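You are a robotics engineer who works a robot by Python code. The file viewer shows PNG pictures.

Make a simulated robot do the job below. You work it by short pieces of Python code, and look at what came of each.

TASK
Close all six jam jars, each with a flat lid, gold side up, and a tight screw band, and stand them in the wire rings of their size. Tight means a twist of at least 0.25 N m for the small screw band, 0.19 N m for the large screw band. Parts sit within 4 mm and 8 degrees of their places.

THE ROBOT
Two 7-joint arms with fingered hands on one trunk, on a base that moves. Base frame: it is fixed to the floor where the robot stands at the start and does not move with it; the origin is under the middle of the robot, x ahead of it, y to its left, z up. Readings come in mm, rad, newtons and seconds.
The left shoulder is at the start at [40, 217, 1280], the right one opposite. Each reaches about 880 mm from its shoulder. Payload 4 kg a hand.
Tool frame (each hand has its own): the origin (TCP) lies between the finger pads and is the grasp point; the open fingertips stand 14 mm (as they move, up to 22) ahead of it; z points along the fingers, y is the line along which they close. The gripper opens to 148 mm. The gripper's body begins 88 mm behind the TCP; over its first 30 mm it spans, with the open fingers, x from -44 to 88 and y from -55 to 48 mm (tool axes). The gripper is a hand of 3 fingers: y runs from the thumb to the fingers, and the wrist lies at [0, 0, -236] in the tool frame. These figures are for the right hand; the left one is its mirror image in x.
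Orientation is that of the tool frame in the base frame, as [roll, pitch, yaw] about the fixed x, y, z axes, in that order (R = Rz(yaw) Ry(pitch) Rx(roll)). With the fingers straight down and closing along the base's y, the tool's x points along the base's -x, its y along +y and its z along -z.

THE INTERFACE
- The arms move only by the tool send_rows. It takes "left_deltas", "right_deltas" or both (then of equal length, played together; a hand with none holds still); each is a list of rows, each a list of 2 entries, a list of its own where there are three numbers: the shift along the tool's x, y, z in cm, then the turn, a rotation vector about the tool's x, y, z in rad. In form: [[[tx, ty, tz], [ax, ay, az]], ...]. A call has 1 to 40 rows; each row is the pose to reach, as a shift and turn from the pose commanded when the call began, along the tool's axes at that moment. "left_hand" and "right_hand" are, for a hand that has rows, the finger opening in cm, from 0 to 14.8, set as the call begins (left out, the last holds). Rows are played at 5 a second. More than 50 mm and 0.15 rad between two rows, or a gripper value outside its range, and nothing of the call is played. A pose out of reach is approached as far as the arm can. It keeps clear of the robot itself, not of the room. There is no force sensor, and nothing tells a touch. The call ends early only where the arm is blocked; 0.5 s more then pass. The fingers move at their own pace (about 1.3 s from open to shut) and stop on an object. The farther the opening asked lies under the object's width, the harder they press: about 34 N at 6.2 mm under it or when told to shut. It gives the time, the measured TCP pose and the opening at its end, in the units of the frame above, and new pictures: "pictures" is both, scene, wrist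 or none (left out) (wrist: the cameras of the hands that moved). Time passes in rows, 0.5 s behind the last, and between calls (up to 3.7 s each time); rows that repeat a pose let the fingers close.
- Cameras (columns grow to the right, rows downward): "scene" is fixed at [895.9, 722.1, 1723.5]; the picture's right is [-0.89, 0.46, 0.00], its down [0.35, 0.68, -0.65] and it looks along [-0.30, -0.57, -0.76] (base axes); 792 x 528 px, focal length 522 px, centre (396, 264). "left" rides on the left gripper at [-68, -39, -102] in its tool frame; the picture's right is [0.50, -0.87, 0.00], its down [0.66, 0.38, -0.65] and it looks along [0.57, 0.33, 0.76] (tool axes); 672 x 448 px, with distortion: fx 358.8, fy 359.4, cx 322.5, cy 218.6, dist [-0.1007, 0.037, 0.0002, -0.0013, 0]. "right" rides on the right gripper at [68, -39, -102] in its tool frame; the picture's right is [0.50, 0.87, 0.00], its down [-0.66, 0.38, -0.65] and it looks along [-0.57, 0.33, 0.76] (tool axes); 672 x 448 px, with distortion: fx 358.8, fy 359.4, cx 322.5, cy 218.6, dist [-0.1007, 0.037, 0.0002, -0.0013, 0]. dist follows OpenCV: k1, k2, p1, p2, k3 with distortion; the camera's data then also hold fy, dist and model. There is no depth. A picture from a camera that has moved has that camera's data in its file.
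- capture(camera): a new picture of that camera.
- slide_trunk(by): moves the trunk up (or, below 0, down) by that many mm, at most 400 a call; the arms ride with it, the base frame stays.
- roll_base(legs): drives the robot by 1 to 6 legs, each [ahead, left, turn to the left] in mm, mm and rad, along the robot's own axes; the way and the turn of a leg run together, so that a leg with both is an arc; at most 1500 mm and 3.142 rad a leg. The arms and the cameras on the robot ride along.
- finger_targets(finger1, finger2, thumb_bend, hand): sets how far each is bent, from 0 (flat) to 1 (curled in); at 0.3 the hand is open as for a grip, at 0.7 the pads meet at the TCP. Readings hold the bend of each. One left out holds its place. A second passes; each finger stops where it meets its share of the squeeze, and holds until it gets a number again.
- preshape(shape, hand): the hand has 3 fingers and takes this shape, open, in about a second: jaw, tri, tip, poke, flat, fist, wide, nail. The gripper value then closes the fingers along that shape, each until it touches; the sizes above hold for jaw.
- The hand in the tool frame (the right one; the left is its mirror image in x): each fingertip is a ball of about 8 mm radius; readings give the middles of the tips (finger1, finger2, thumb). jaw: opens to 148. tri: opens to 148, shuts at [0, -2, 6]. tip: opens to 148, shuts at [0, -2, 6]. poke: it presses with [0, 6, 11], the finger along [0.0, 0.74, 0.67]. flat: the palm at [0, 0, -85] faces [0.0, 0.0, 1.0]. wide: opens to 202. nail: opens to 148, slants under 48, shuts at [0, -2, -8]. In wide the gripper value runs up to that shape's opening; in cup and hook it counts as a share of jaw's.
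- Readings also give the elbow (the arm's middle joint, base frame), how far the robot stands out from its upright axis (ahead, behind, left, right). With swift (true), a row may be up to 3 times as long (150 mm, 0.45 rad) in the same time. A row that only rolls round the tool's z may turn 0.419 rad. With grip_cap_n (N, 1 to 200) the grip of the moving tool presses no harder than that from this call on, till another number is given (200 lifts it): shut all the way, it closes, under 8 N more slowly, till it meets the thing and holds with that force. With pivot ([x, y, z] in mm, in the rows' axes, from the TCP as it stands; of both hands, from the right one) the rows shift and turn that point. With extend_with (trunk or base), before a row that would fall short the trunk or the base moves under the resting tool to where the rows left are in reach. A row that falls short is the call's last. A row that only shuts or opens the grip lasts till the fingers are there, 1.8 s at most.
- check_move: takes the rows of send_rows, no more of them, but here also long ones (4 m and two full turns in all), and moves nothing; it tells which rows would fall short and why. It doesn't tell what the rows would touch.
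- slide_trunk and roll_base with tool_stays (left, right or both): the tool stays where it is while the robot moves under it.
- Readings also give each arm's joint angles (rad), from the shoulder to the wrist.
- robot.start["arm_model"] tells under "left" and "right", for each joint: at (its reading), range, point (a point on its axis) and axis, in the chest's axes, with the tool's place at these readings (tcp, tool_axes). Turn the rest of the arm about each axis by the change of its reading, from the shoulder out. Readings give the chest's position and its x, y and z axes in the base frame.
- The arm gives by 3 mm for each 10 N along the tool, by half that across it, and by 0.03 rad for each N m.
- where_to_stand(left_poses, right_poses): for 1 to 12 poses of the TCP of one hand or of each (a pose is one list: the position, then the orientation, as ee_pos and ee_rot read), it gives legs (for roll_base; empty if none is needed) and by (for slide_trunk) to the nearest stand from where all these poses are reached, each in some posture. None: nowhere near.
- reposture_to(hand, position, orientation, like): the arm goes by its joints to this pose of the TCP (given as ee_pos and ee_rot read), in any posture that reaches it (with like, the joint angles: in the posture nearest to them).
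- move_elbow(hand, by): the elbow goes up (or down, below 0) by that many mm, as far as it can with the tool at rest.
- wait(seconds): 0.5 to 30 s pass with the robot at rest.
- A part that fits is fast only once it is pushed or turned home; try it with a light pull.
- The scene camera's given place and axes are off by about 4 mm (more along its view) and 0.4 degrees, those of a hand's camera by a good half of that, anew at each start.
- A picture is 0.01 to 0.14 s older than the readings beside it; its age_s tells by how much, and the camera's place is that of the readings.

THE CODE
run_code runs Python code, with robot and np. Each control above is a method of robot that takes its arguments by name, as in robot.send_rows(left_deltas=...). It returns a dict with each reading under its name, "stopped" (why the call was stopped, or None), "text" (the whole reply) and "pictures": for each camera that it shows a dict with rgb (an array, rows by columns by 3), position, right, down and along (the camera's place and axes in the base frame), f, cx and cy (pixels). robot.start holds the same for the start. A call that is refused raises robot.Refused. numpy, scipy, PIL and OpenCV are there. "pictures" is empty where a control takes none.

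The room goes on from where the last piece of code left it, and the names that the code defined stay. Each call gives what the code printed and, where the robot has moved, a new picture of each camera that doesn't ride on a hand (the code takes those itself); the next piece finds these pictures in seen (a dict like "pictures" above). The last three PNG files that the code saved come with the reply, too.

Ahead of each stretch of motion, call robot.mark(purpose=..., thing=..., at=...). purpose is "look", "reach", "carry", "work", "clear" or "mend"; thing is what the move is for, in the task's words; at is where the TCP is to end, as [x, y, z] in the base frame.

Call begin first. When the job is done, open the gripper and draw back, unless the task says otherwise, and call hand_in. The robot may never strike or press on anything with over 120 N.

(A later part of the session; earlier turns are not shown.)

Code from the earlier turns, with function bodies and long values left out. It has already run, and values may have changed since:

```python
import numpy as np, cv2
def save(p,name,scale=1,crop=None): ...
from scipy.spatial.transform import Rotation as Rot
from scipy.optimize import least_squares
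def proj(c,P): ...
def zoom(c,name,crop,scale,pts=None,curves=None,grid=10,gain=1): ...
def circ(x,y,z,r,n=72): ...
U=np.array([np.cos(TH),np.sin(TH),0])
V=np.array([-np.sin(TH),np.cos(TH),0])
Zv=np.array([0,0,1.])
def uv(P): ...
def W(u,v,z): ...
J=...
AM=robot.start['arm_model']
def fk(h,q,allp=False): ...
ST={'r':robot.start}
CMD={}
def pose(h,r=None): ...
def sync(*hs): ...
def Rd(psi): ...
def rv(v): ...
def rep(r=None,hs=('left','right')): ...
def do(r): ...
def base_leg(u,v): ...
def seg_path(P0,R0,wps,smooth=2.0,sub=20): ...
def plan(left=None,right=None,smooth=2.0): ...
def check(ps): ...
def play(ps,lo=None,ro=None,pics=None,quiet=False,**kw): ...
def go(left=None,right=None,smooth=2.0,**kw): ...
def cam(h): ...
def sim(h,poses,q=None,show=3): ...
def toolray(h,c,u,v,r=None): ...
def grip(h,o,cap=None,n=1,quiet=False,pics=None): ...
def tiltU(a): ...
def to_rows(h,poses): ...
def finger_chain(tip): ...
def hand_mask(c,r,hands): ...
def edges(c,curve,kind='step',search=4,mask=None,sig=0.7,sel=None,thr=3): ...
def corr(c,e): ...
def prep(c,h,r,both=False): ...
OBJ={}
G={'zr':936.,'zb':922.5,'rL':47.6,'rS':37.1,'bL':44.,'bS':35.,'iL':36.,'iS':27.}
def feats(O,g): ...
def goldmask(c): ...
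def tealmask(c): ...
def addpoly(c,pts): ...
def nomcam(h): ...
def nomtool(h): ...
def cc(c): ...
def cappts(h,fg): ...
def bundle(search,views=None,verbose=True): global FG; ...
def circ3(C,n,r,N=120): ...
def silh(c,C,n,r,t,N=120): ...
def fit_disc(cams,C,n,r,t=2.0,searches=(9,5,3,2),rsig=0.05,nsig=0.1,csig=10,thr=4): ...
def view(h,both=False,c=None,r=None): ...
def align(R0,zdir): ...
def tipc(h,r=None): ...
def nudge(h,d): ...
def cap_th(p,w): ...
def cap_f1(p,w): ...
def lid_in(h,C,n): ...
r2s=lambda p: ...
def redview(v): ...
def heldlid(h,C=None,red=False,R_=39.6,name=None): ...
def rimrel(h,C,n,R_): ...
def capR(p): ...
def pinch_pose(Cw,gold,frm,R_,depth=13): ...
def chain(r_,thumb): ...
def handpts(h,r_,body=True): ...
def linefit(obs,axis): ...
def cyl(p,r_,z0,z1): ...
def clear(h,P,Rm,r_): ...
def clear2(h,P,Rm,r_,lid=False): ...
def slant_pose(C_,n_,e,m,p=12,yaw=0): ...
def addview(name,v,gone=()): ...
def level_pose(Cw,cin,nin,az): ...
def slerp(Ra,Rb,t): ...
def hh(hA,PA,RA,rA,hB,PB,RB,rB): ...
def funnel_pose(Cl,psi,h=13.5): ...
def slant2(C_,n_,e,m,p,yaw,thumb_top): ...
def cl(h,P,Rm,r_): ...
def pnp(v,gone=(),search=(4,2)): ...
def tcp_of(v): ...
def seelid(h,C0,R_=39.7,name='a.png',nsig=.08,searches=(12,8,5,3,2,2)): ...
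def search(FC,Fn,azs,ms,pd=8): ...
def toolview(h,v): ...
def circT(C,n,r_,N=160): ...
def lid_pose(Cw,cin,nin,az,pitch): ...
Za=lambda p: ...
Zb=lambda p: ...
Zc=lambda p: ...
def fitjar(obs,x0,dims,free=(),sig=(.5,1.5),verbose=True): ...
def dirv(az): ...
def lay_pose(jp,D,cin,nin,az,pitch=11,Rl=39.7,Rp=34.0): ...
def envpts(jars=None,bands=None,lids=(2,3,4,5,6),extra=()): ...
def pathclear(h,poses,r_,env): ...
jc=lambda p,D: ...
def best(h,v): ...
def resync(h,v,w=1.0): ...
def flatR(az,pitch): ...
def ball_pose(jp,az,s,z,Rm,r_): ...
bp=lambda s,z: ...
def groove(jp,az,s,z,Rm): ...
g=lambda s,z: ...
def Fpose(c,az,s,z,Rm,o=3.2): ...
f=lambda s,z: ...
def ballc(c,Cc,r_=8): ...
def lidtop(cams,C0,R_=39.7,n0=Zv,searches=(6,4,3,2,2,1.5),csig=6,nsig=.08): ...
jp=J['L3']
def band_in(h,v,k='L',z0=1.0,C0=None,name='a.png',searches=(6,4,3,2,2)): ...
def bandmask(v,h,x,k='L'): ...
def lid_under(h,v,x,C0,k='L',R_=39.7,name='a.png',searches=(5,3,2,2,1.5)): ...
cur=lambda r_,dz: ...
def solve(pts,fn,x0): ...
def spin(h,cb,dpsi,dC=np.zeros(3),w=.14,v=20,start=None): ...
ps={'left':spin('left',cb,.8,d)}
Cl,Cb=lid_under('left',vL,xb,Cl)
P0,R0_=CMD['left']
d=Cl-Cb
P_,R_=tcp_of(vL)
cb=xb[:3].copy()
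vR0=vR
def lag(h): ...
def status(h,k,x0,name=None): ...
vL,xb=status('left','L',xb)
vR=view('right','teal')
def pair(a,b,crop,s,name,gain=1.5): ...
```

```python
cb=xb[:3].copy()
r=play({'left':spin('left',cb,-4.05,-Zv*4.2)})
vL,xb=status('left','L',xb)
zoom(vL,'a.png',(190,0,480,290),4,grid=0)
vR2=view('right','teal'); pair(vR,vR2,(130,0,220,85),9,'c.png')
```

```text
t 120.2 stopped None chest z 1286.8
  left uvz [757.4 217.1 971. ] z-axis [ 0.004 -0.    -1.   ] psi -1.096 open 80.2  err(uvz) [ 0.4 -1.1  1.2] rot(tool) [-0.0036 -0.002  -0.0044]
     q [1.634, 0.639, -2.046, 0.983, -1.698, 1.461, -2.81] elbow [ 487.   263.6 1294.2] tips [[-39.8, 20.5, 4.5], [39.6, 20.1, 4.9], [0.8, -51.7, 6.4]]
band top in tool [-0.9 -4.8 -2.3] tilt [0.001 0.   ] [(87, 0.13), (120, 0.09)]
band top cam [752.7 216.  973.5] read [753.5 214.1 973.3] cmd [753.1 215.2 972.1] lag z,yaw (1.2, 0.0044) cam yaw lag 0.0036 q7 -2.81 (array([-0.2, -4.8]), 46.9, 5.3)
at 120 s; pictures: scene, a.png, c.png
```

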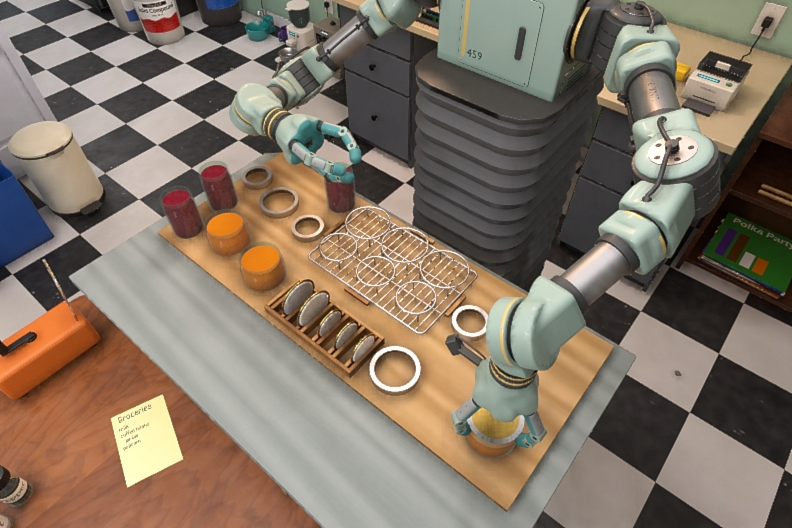

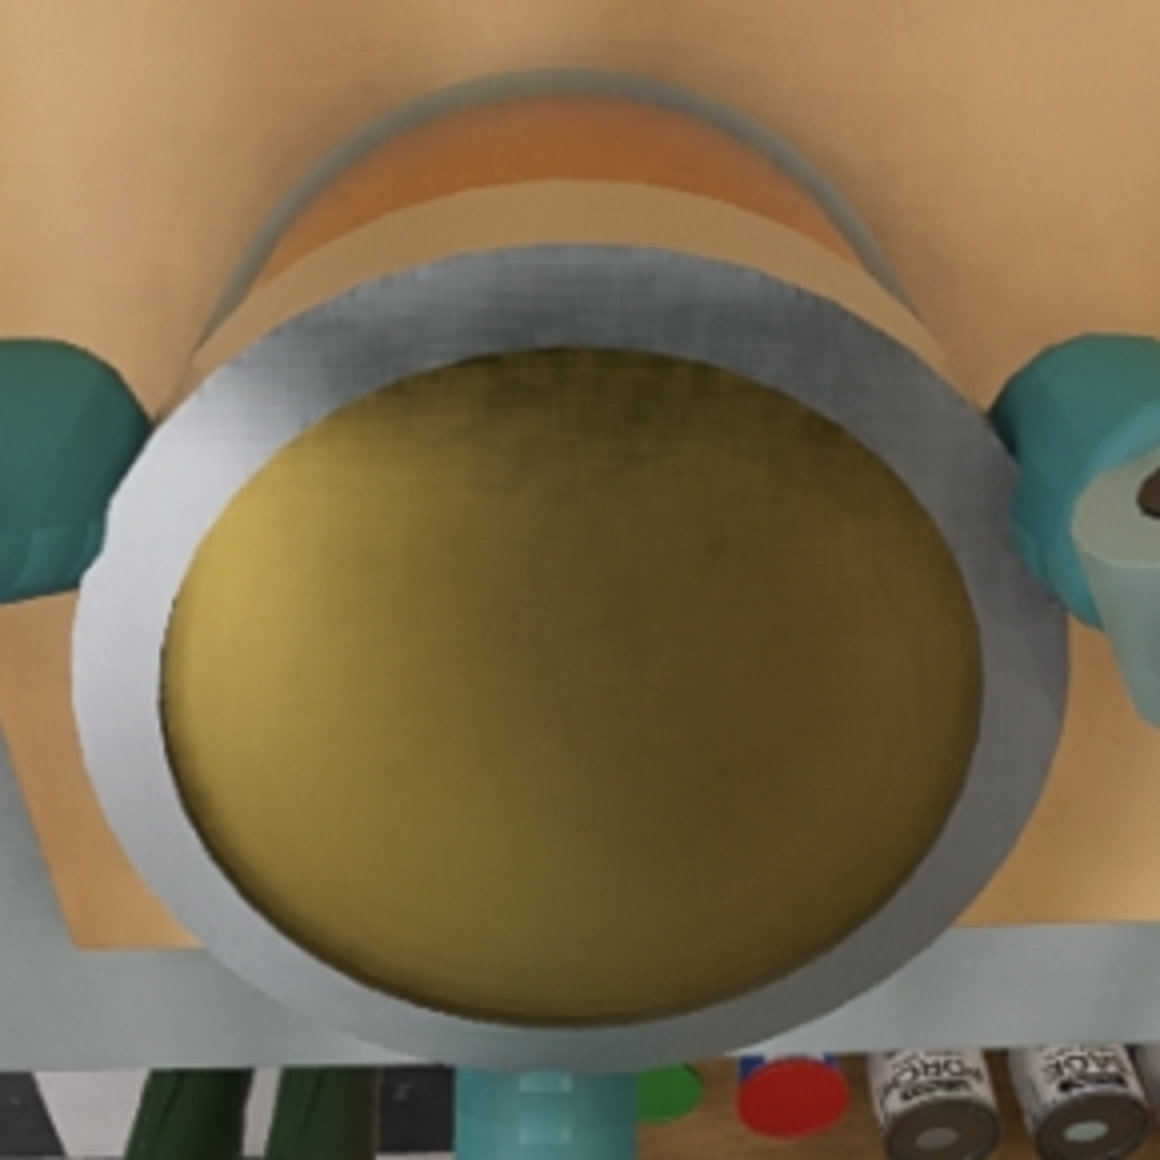

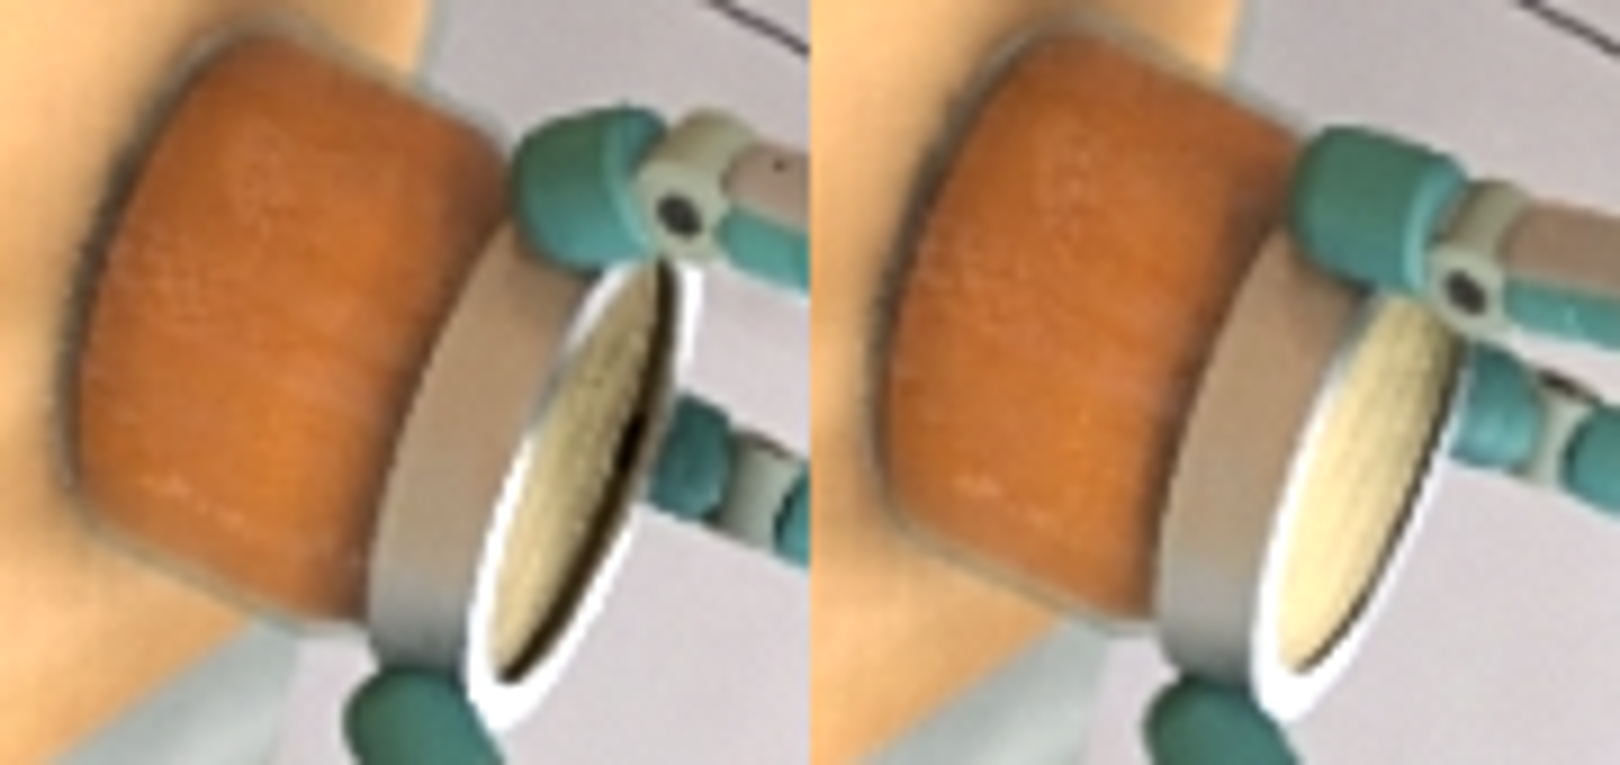

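```python
cb=xb[:3].copy(); P_,R_=best('left',vL); Cband=P_+R_@cb; print(uv(Cband))
# band top to tool z=+0.5 at the new grip
dC=np.array([*(Cband-(CMD['left'][0]+CMD['left'][1]@cb))[:2]*0.5,0])+Zv*(1.2+2.8)
ps={'left':[CMD['left']]+spin('left',cb,2.1,dC)}
r=play(ps,lo=104,quiet=True)
r=grip('left',76,34,n=2,quiet=True)
vL,xb=status('left','L',np.r_[0,-3,0.5],name='a.png')
```

```text
[753.1 215.  973.4]
band top in tool [-1.3 -5.5 -1.7] tilt [ 0.003 -0.   ] [(98, 0.16), (120, 0.14)]
band top cam [754.3 216.  973.7] read [753.3 216.4 975.4] cmd [754.  215.1 975.5] lag z,yaw (-0.1, -0.0024) cam yaw lag -0.0001 q7 -0.681 (array([-0.6, -4.7]), 47.0, 6.0)
at 127 s; pictures: scene, a.png
```

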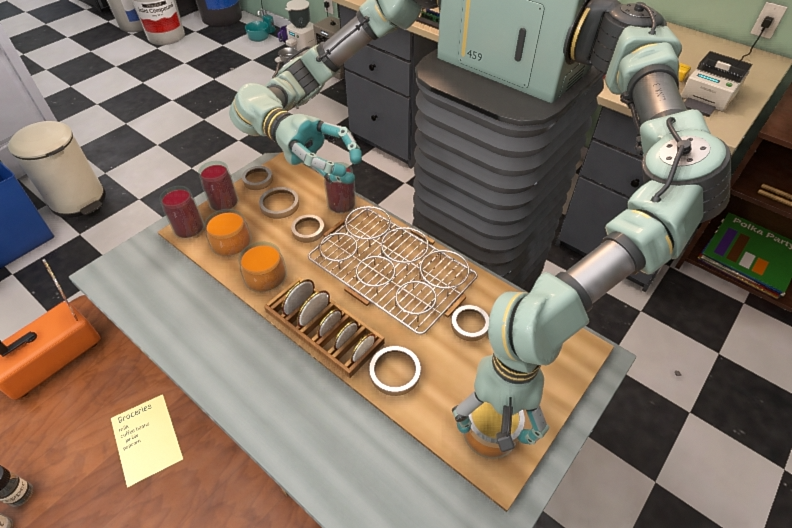

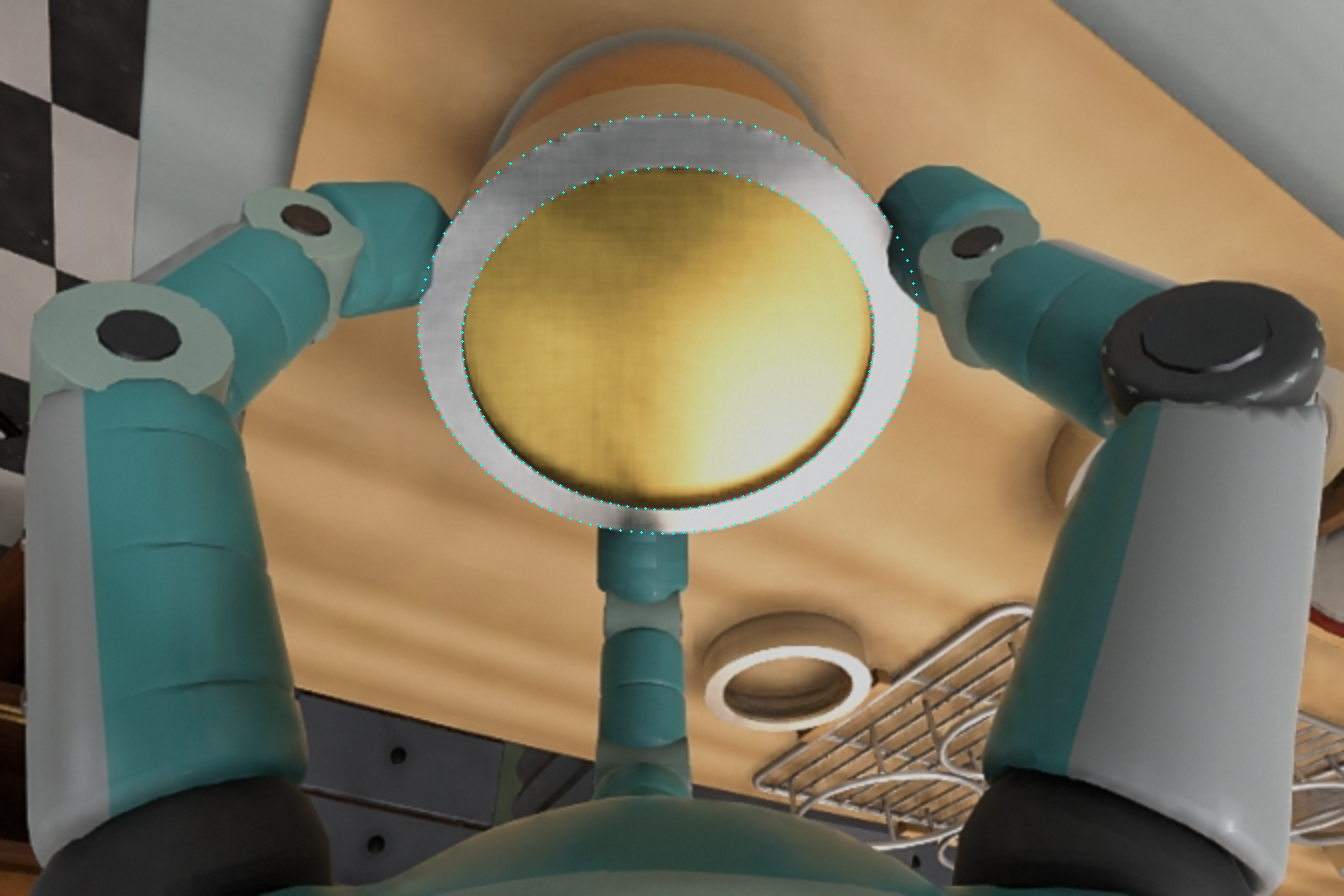

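```python
vR3=view('right','teal'); pair(vR2,vR3,(130,0,220,85),9,'c.png')
def band_h(v,c,k='L',z0=958,sr=(3,2,2)):
    """height of the band's lower edge and of the jar's foot as one side camera sees them"""
    out=[]
    for z,r_ in ((z0,G['b'+k]),(911,41 if k=='L' else 32.5)):
        cur=lambda z:circ(c[0],c[1],z,r_,180); X=cur(z); to=v['position'][:2]-c[:2]; to/=np.linalg.norm(to)
        sel=((X[:,:2]-c[:2])@to)/r_>.7
        for s in sr:
            i,p,nn=edges(v,cur(z),'step',s,v['mask'],sel=sel,thr=5)
            if len(i)<4: break
            z=least_squares(lambda z:((proj(v,cur(z[0])[i])-p)*nn).sum(1),[z],loss='soft_l1',f_scale=.3).x[0]
        out.append(round(float(z),2))
    return out
for v,z0 in ((vR0,963),(vR,961),(vR2,958),(vR3,958)): 
    o=band_h(v,np.r_[jp,0],z0=z0); print(o,round(o[0]-o[1],2))
```

```text
[961.14, 908.6] 52.54
[960.28, 909.16] 51.12
[956.23, 908.4] 47.83
[955.17, 907.21] 47.96
at 127 s; pictures: c.png
```

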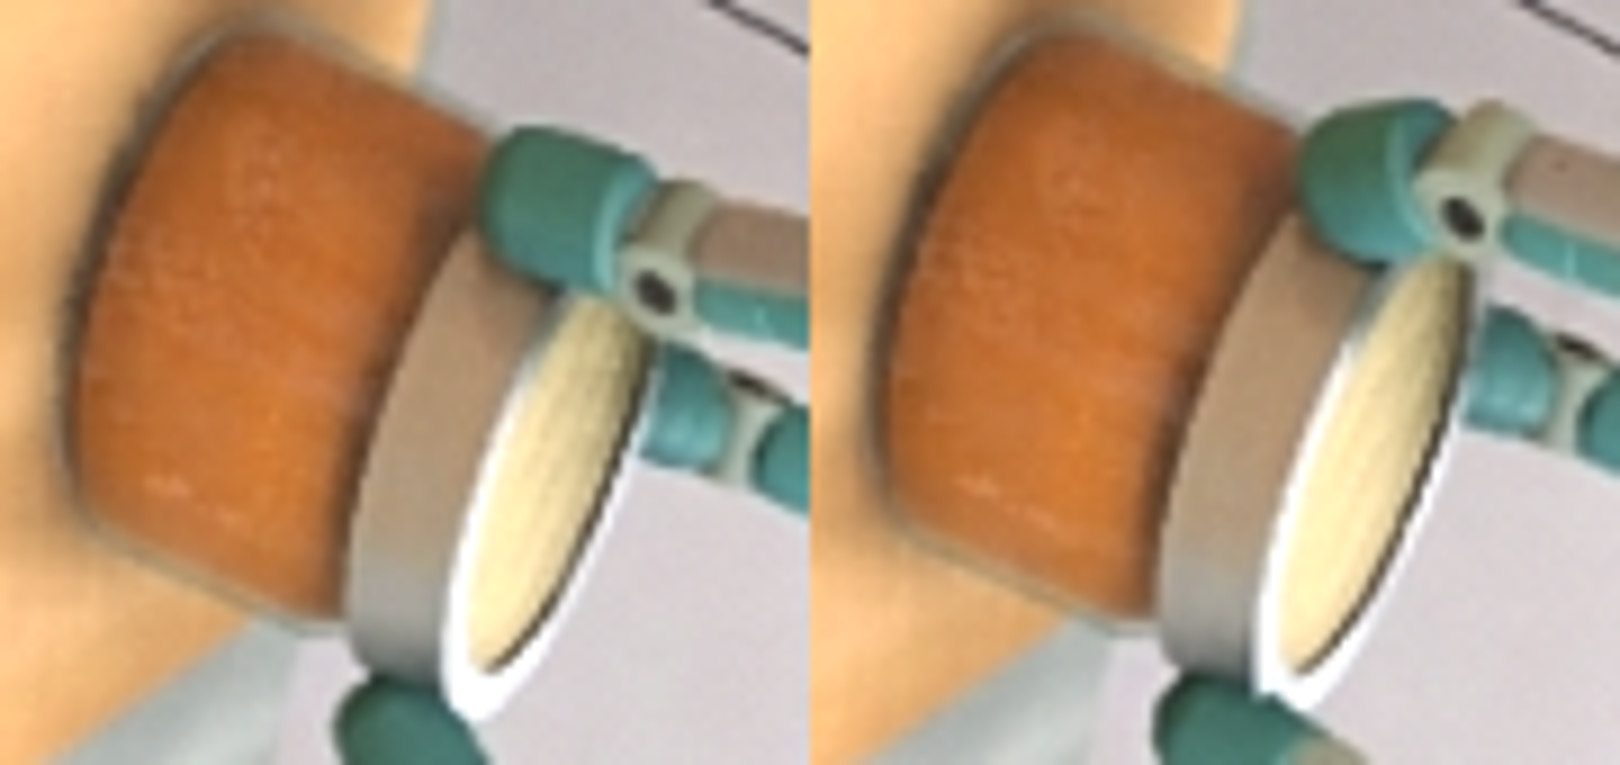

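```python
cb=xb[:3].copy()
p1=spin('left',cb,-.25,-Zv*6,w=.07); p2=spin('left',cb,-.7,-Zv*1.5,w=.12,start=p1[-1])
r=play({'left':p1+p2})
vL,xb=status('left','L',xb,name='a.png')
vR4=view('right','teal'); o=band_h(vR4,np.r_[jp,0],z0=956); print(o,round(o[0]-o[1],2)); pair(vR3,vR4,(130,0,220,85),9,'c.png')
```

```text
t 130.0 stopped None chest z 1284.4
  left uvz [751.7 217.3 969.9] z-axis [ 0.002 -0.003 -1.   ] psi 0.065 open 79.8  err(uvz) [-0.7 -3.3  3.6] rot(tool) [ 0.0036 -0.002  -0.0146]
     q [1.634, 0.651, -2.04, 1.0, -1.703, 1.464, -1.646] elbow [ 485.3  266.3 1289. ] tips [[-38.2, 24.0, 5.1], [38.6, 22.2, 4.9], [0.5, -51.7, 5.5]]
band top in tool [-0.7 -5.4 -2.5] tilt [-0.003  0.001] [(94, 0.12), (119, 0.12)]
band top cam [753.  212.8 973.6] read [752.7 211.9 972.5] cmd [753.3 215.2 968.8] lag z,yaw (3.6, 0.0146) cam yaw lag 0.0137 q7 -1.646 (array([-0.4, -4.4]), 47.3, 5.2)
[955.44, 907.65] 47.79
at 130 s; pictures: scene, a.png, c.png
```

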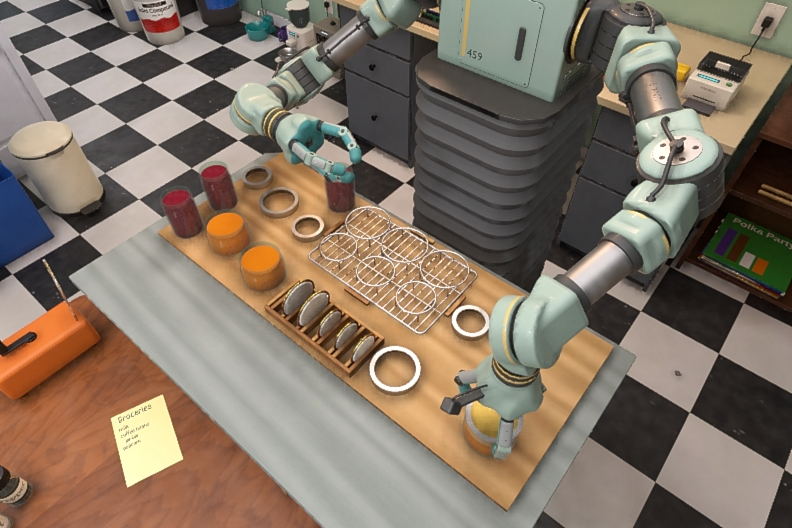

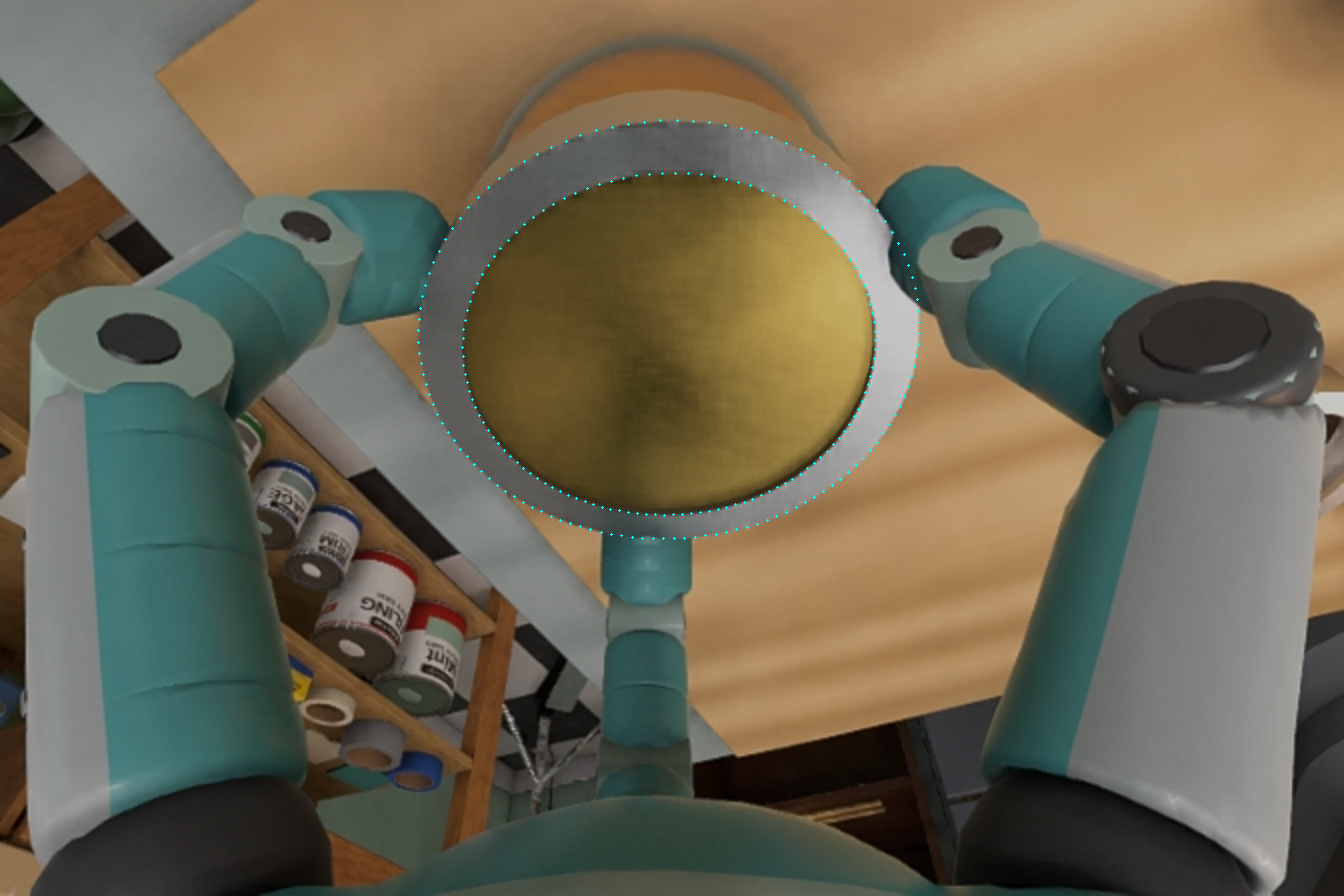

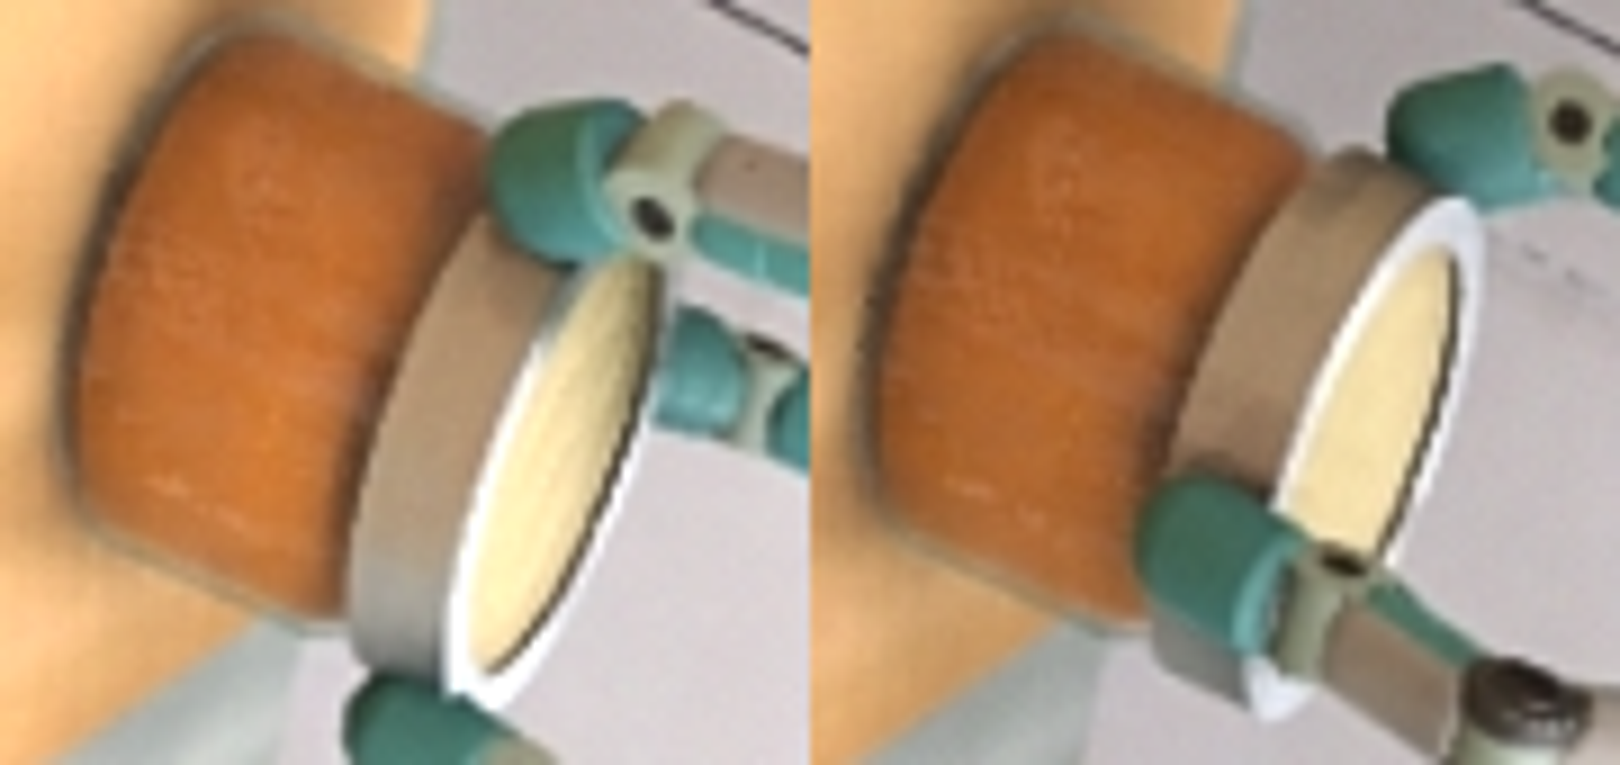

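```python
cb=xb[:3].copy()
r=play({'left':spin('left',cb,-.4,-Zv*3.2+V*-1.5,w=.09)})
vL,xb=status('left','L',xb,name=None)
vR5=view('right','teal'); o=band_h(vR5,np.r_[jp,0],z0=956); print(o,round(o[0]-o[1],2))
```

```text
t 131.8 stopped None chest z 1284.5
  left uvz [755.6 217.5 971.1] z-axis [ 0.005 -0.001 -1.   ] psi -0.332 open 79.8  err(uvz) [ 1.1 -1.5  8. ] rot(tool) [-0.0006 -0.005  -0.0176]
     q [1.632, 0.641, -2.046, 0.981, -1.695, 1.459, -2.049] elbow [ 485.8  262.  1291.6] tips [[-37.9, 22.7, 4.8], [37.6, 22.1, 5.4], [-0.3, -52.5, 5.4]]
band top in tool [-1.  -5.6 -3. ] tilt [-0.001  0.005] [(93, 0.12), (120, 0.08)]
band top cam [755.3 213.  973.4] read [754.8 211.9 974.1] cmd [753.6 213.4 966.1] lag z,yaw (8.0, 0.0176) cam yaw lag 0.0168 q7 -2.049 (array([-0.4, -5.5]), 47.0, 5.2)
[955.39, 907.47] 47.92
at 132 s; pictures: scene
```

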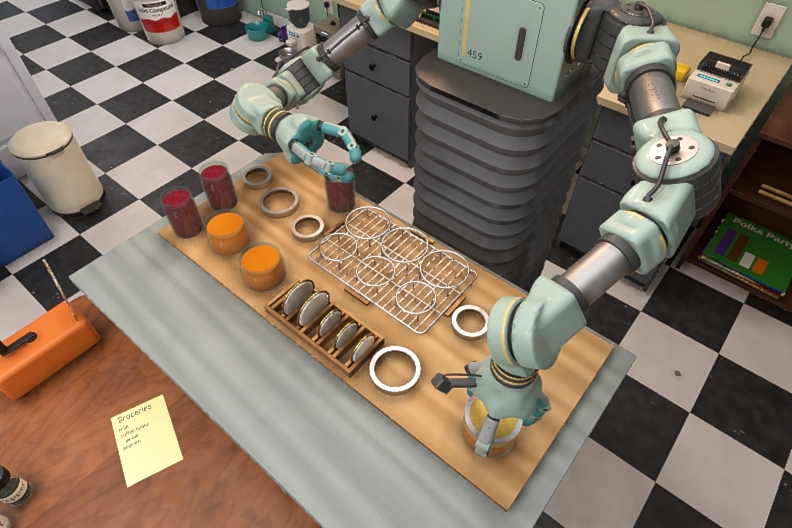

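```python
cb=xb[:3].copy(); P0,R0_=CMD['left']; Pa=best('left',vL)[0]
ring=OBJ['rL3']
Ph=np.r_[ring,1014]-R0_@cb      # band top at 1014: foot at about 950
wp=[(np.r_[Pa[:2],Pa[2]+2],R0_,5,.1),(np.r_[Pa[:2],Pa[2]+30],R0_,12,.1),(np.r_[Pa[:2]+(Ph-Pa)[:2]*.2,Ph[2]+12],R0_,22,.1),(np.r_[Pa[:2]+(Ph-Pa)[:2]*.85,Ph[2]+12],R0_,28,.1),(Ph,R0_,16,.1)]
ps=plan(left=wp,smooth=2.5); print(len(ps['left']))
robot.mark(purpose='carry',thing='large jam jar',at=list(np.r_[ring,977]-R0_@cb))
r=play(ps)
vL,xb=status('left','L',xb,name=None)
vL['xmask']=bandmask(vL,'left',xb)
vv,e=pnp(vL,gone=('bL3',)); print(np.round(e,1)); P_,R_=tcp_of(vv)
Cb=P_+R_@xb[:3]; ax=R_@rv([xb[3],xb[4],0])[:,2]; foot=Cb+ax*64
print('foot',uv(foot),'ring',uv(np.r_[ring,0]),'axis',np.round(ax,3))
zoom(vv,'a.png',(0,0,672,448),2,grid=0,curves=[circ(*OBJ[k],G['zr'],G[k[:2]]) for k in OBJ if k[0]=='r']+[circ3(foot,-ax,41.5)])
```

```text
21
t 137.3 stopped None chest z 1285.0
  left uvz [ 542.7  -23.9 1010.6] z-axis [ 0.001  0.001 -1.   ] psi -0.347 open 79.9  err(uvz) [-1.   0.2 -0.4] rot(tool) [-0.0016  0.     -0.0026]
     q [1.772, 0.56, -1.969, 2.131, -2.005, 1.468, -0.806] elbow [ 497.8  237.6 1341.3] tips [[-39.8, 22.3, 5.7], [37.1, 22.7, 4.8], [0.0, -51.7, 6.4]]
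band top in tool [-1.9 -5.4 -1.6] tilt [0.002 0.009] [(91, 0.11), (120, 0.1)]
band top cam [ 543.2  -28.7 1010.8] read [ 542.6  -29.7 1012.2] cmd [ 543.6  -29.9 1012.6] lag z,yaw (-0.4, 0.0026) cam yaw lag 0.0002 q7 -0.806 (array([-1.2, -4.6]), 47.1, 5.6)
[ 0.8 -0.4 -0.2  0.6  1.2 -1.4]
foot [542.3 -29.7 946.7] ring [542.8 -29.8   0. ] axis [-0.008 -0.003 -1.   ]
at 137 s; pictures: scene, a.png
```

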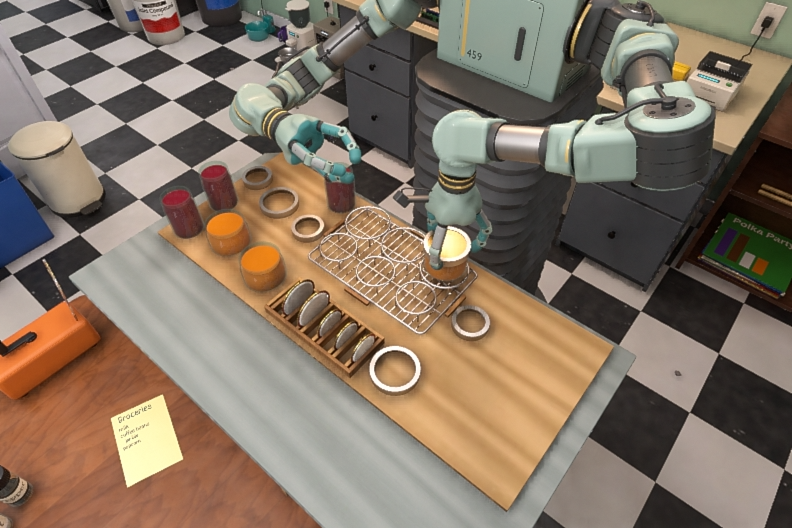

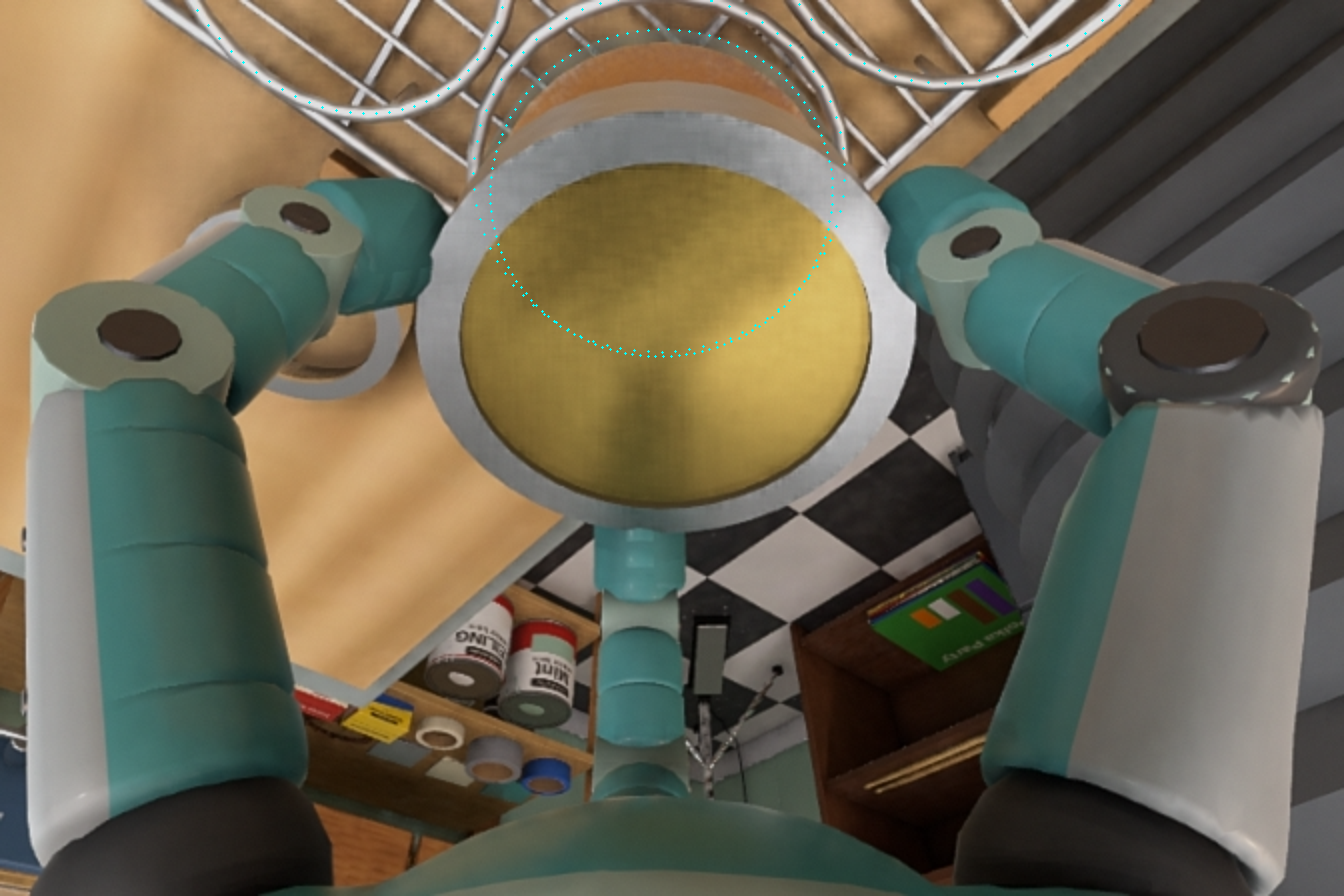

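```python
P0,R0_=CMD['left']; d=np.r_[ring-foot[:2],0]
r=go(left=[(P0+d-Zv*26,R0_,9,.1),(P0+d-Zv*35,R0_,3.5,.1)],smooth=1.5)
vL,xb=status('left','L',xb,name=None)
vL['xmask']=bandmask(vL,'left',xb)
vv,e=pnp(vL,gone=('bL3',)); P_,R_=tcp_of(vv)
Cb=P_+R_@xb[:3]; ax=R_@rv([xb[3],xb[4],0])[:,2]; foot=Cb+ax*64
print('foot',uv(foot),'axis',np.round(ax,3))
zoom(vv,'a.png',(150,0,520,200),4,grid=0,curves=[circ(*OBJ[k],G['zr'],G[k[:2]]) for k in OBJ if k[0]=='r']+[circ3(foot,-ax,41.5)])
```

```text
t 139.0 stopped None chest z 1285.0
  left uvz [542.9 -25.  977.3] z-axis [ 0.002 -0.001 -1.   ] psi -0.347 open 79.8  err(uvz) [-1.3 -0.7  1.3] rot(tool) [ 0.0006 -0.002  -0.0026]
     q [1.702, 0.55, -2.0, 2.112, -2.075, 1.426, -0.773] elbow [ 503.4  236.  1319.1] tips [[-38.0, 24.6, 5.4], [38.3, 21.7, 4.5], [0.0, -51.7, 6.4]]
band top in tool [-1.1 -5.4 -1.9] tilt [0.001 0.001] [(92, 0.14), (120, 0.11)]
band top cam [541.7 -29.8 978.3] read [542.1 -30.4 979.2] cmd [543.4 -29.7 977.9] lag z,yaw (1.3, 0.0026) cam yaw lag 0.0032 q7 -0.773 (array([-0.9, -4.5]), 47.2, 5.4)
foot [542.3 -30.  913.6] axis [ 0.    -0.001 -1.   ]
at 139 s; pictures: scene, a.png
```

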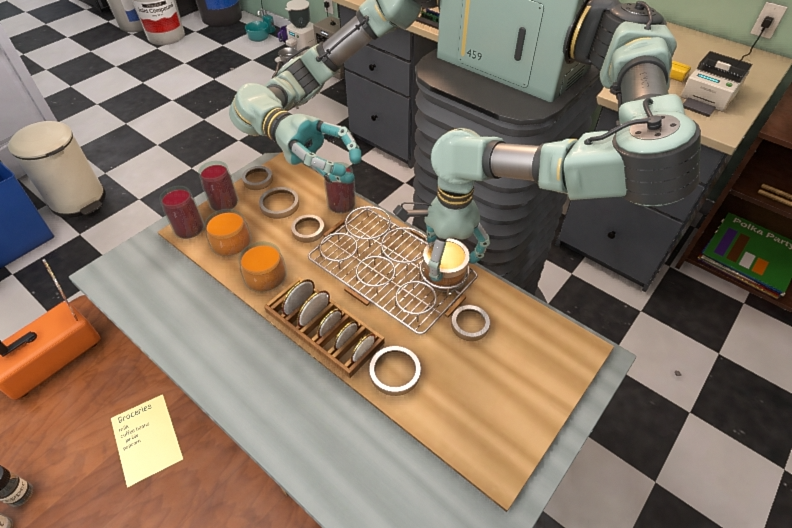

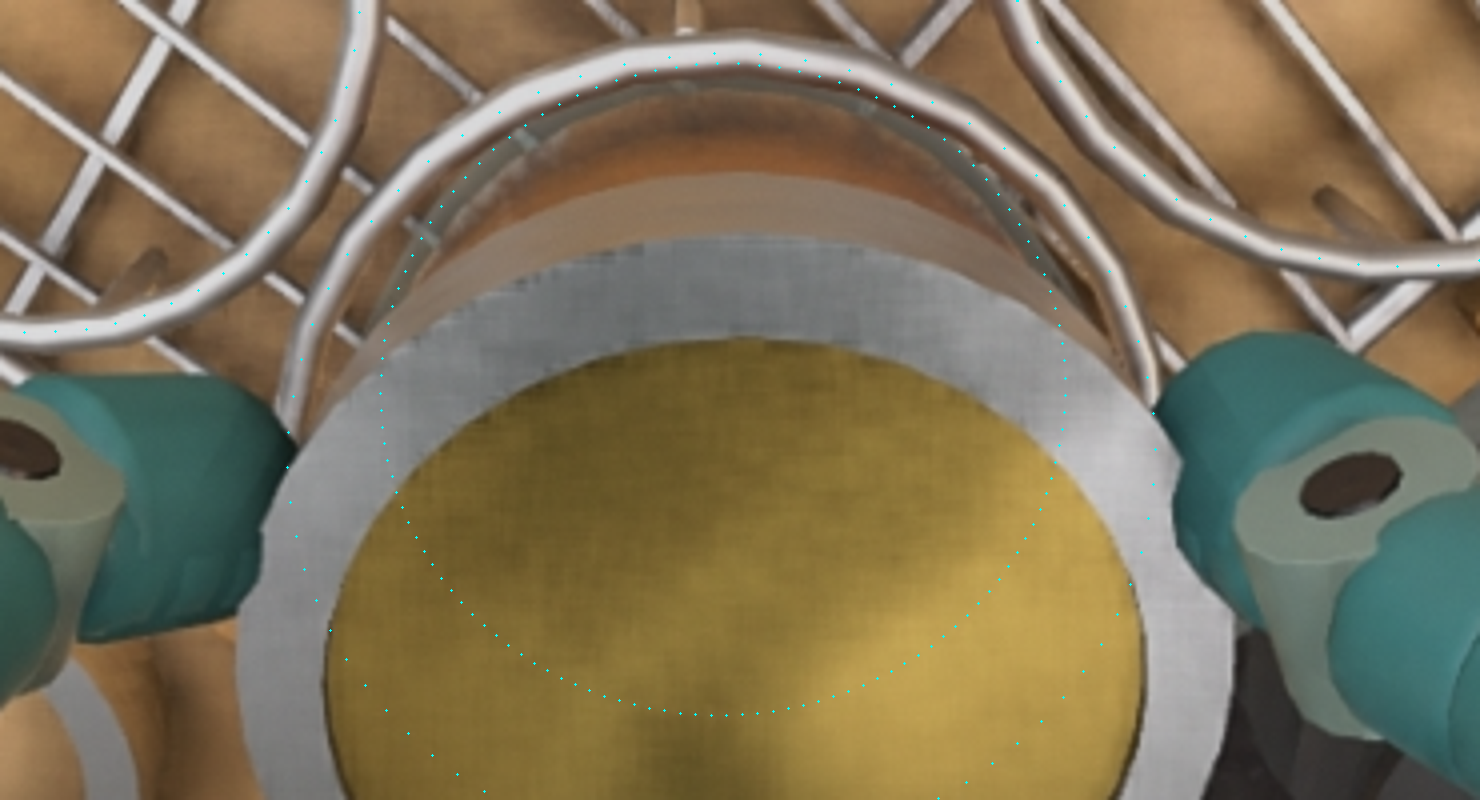

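```python
import linecache
ks=[k for k in linecache.cache if 'lay_pose(' in ''.join(linecache.cache[k][2]) and len(linecache.cache[k])==4 and 'site-packages' not in k]
print(ks)
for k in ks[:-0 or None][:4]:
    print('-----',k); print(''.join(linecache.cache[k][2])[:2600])
q=np.array(ST['r']['left_joint angles'])
for q4 in (.03,.3,.5,.7,1.0,1.3):
    q[3]=q4; p,T,pts,axs=fk('left',q,True); print(q4,round(np.linalg.norm(p-T[:,2]*236-pts[1]),1),np.round(pts[1],1))
print({k:v for k,v in ST['r'].items() if k.startswith('robot') or k.startswith('chest')})
```

```text
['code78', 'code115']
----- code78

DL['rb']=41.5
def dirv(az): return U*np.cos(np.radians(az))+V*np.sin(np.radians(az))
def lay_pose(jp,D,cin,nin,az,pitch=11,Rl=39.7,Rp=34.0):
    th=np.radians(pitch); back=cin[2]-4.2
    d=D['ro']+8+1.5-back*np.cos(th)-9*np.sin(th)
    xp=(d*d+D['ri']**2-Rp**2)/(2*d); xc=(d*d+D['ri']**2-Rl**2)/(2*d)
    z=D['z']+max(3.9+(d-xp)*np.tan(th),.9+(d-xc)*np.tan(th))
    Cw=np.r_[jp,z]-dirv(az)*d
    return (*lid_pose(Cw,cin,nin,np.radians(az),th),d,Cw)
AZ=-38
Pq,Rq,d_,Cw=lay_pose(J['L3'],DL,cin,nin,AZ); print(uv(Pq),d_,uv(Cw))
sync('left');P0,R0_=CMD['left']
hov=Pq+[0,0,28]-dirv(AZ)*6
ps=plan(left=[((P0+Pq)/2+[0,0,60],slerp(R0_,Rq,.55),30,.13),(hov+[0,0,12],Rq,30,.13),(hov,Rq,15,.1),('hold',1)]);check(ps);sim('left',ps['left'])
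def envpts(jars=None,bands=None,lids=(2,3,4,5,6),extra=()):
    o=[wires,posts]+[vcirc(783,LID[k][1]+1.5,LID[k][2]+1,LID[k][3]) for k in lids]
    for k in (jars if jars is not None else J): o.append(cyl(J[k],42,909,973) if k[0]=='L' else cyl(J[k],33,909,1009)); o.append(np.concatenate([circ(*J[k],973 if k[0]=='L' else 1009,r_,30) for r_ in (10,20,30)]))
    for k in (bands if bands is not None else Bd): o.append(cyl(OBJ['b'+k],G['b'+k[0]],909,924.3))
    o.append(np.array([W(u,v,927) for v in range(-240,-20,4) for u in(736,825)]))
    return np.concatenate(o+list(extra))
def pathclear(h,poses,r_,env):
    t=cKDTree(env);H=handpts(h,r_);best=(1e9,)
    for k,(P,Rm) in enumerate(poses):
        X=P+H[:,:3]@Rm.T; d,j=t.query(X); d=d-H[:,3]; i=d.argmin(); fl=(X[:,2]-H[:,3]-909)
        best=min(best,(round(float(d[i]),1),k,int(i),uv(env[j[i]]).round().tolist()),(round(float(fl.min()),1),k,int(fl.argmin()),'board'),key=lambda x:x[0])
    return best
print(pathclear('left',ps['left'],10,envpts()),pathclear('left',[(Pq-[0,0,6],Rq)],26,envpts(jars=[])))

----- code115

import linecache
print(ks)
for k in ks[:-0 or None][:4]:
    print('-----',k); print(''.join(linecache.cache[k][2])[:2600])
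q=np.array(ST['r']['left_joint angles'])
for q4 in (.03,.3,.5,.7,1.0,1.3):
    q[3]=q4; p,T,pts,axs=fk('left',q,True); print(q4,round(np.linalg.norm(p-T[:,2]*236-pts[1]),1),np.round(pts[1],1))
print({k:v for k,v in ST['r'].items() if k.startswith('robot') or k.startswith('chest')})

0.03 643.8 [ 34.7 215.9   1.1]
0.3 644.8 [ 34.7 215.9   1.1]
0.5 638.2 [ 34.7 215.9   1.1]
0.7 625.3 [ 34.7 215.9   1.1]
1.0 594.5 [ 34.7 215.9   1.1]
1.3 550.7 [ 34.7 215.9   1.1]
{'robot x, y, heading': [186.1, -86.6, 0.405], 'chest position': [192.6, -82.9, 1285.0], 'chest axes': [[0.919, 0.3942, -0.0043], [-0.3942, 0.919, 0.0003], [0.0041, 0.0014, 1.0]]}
at 139 s; pictures: none, as the robot has not moved
```

```python
def simq(h,poses,q=None,shift=np.zeros(3),show=4,quiet=False):
    r=ST['r']; q=np.array(q if q is not None else r[h+'_joint angles'],float); Ch=np.array(r['chest axes']).T; c0=np.array(r['chest position'])+shift
    rg=np.array(AM[h]['range']); out=[]
    for P,Rm in poses:
        Pt=Ch.T@(P-c0);Rt=Ch.T@Rm
        for it in range(60):
            p,T,pts,axs=fk(h,q,True)
            e=np.r_[(Pt-p)/300,Rot.from_matrix(Rt@T.T).as_rotvec()]
            if np.linalg.norm(e)<2e-3:break
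            Jm=np.r_[np.cross(axs,p-pts).T/300,axs.T]
            m=np.minimum(q-rg[:,0],rg[:,1]-q); w=np.clip(m/.5,.02,1)**2; w[6]=1
            q=np.clip(q+np.clip(w*(Jm.T@np.linalg.solve((Jm*w)@Jm.T+1e-3*np.eye(6),e)),-.2,.2),rg[:,0],rg[:,1])
        out.append((q.copy(),uv(Ch@pts[3]+c0),np.linalg.norm(e)))
    if not quiet:
        for i in list(range(0,len(out)-1,show))+[len(out)-1]: print(i,np.round(out[i][0],2),out[i][1],round(out[i][2],3))
    return q
P0,R0_=CMD['left']
S1=W(516,-333,0)[:2]
for shift in (np.zeros(3),W(7,-183,0)):
    print('shift',uv(shift))
    cur=(P0,R0_); q=None
    for nm,wp in [('lid6',[(P0+Zv*60,None,30,.14),(W(783,-29,1020),Rd(0),30,.14),(W(783,-29,964),Rd(0),30,.14)]),
              ('lay',[(W(783,-29,1030),Rd(0),30,.14),(np.r_[S1,1040]+V*50,flatR(-90,8.6),30,.14),(np.r_[S1,1012]+V*40,flatR(-90,8.6),30,.14)]),
              ('band',[(np.r_[S1,1040]+V*70,flatR(-90,20),30,.14),(np.r_[OBJ['bS3'],1000],Rd(.8),30,.14),(np.r_[OBJ['bS3'],925],Rd(.8),30,.14)]),
              ('S1',[(np.r_[OBJ['bS3'],1040],Rd(1.5),30,.14),(np.r_[S1,1040],Rd(2.5),30,.14),(np.r_[S1,1010],Rd(2.5),30,.14)])]:
        p=seg_path(*cur,wp); cur=p[-1]; print(nm); q=simq('left',p,q,shift,show=12)
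```

```text
shift [0. 0. 0.]
lid6
0 [ 1.71  0.55 -1.99  2.09 -2.05  1.43 -0.81] [ 502.4  233.1 1320.1] 0.001
12 [ 1.57  0.17 -1.97  0.81 -1.74  1.54 -1.42] [ 543.6   98.6 1275.8] 0.002
13 [ 1.56  0.16 -1.97  0.79 -1.74  1.53 -1.43] [ 543.6   96.7 1270.5] 0.0
lay
0 [ 1.57  0.16 -1.97  0.8  -1.74  1.54 -1.43] [ 543.6   98.  1275.5] 0.0
12 [ 1.14  0.59 -1.43  1.89 -1.62  0.66 -0.74] [ 470.8  243.  1154.9] 0.0
17 [ 0.78  0.47 -1.34  1.89 -1.49  0.38 -0.99] [ 422.6  203.4 1050.3] 0.001
band
0 [ 0.84  0.49 -1.38  1.92 -1.57  0.36 -0.86] [ 433.1  210.7 1066.3] 0.0
12 [ 1.55  0.82 -1.7   2.   -2.09  1.53 -0.12] [ 449.2  311.6 1276.2] 0.0
17 [ 1.45  0.77 -1.81  1.84 -2.19  1.52 -0.11] [ 457.8  298.6 1245.3] 0.0
S1
0 [ 1.46  0.77 -1.81  1.85 -2.19  1.54 -0.08] [ 457.4  299.5 1247.9] 0.0
12 [ 1.51  0.31 -1.53  1.91 -2.26  1.96  1.37] [ 534.7  149.7 1266.6] 0.0
21 [ 1.4  -0.25 -1.51  1.46 -2.42  2.02  1.95] [ 521.1  -54.  1229.4] 0.0
shift [   7. -183.    0.]
lid6
0 [ 1.9   1.01 -2.26  2.11 -2.    1.34 -1.25] [ 393.4  178.9 1337.9] 0.0
12 [ 1.64  0.47 -2.15  0.88 -1.56  1.43 -1.67] [ 522.8   25.3 1294.6] 0.002
13 [ 1.63  0.46 -2.14  0.87 -1.56  1.42 -1.67] [ 523.6   23.7 1289.3] 0.0
lay
0 [ 1.64  0.47 -2.15  0.88 -1.56  1.43 -1.67] [ 523.    24.8 1294.3] 0.0
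12 [ 1.28  1.02 -1.63  1.9  -0.92  0.77 -1.54] [ 390.8  178.3 1221.8] 0.0
17 [ 0.82  0.94 -1.39  1.97 -0.63  0.59 -1.92] [ 362.7  159.9 1126.4] 0.0
band
0 [ 0.87  0.97 -1.43  2.   -0.65  0.57 -1.86] [ 365.1  165.4 1139.4] 0.0
12 [ 1.95  1.13 -2.25  1.86 -1.77  1.27 -0.59] [ 355.3  202.7 1334.6] 0.0
17 [ 1.76  1.04 -2.28  1.69 -1.86  1.19 -0.5 ] [ 390.7  184.6 1305.8] 0.0
S1
0 [ 1.78  1.04 -2.28  1.69 -1.86  1.21 -0.47] [ 389.   185.5 1308.5] 0.0
12 [ 1.93  0.75 -2.09  2.12 -1.89  1.43  1.3 ] [ 456.7  112.7 1372.3] 0.0
21 [ 1.73  0.21 -1.89  2.04 -1.98  1.48  2.3 ] [ 545.8  -69.6 1334.4] 0.0
at 139 s; pictures: none, as the robot has not moved
```

```python
J['L3']=ring.copy(); PLACED={'L3':978.5}
P0,R0_=CMD['left']; sync('right'); Pr,Rr=CMD['right']
robot.mark(purpose='clear',thing='large jam jar',at=list(P0+Zv*40))
r=go(left=[('hold',1),(P0+Zv*12,None,8,.1)],lo=104,smooth=1.0,quiet=True)
hov=W(783,-28,1008)
ps=plan(left=[(P0+Zv*50,None,20,.1),(hov+Zv*25-U*40,Rd(0),32,.1),(hov,Rd(0),16,.1)],right=[(W(500,-440,1140),Rd(.6),28,.12)],smooth=2.0)
print(len(ps['left'])); simq('right',ps['right'],show=5); check(ps)
```

```text
16
0 [ 0.66  0.67 -0.55  1.79 -1.35  1.25  1.81] [ 382.9 -582.8 1067.8] 0.001
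5 [ 0.97  0.91 -0.75  1.87 -1.55  1.61  1.7 ] [ 392.6 -643.3 1168.1] 0.0
10 [ 1.33  1.03 -1.    2.04 -1.87  2.01  1.51] [ 388.  -668.6 1250.5] 0.0
15 [ 1.6   1.09 -1.26  2.25 -2.19  2.3   1.33] [ 375.7 -678.5 1299.6] 0.0
16 rows; every row is in reach
left fingertips at the last pose, as now bent (base frame): [[766.0, 328.0, 1001.0], [673.0, 287.0, 1001.0], [754.0, 225.0, 1001.0]]
right fingertips at the last pose, as now bent (base frame): [[615.0, -217.0, 1133.0], [634.0, -189.0, 1133.0], [649.0, -219.0, 1133.0]]
at 141 s; pictures: scene
```

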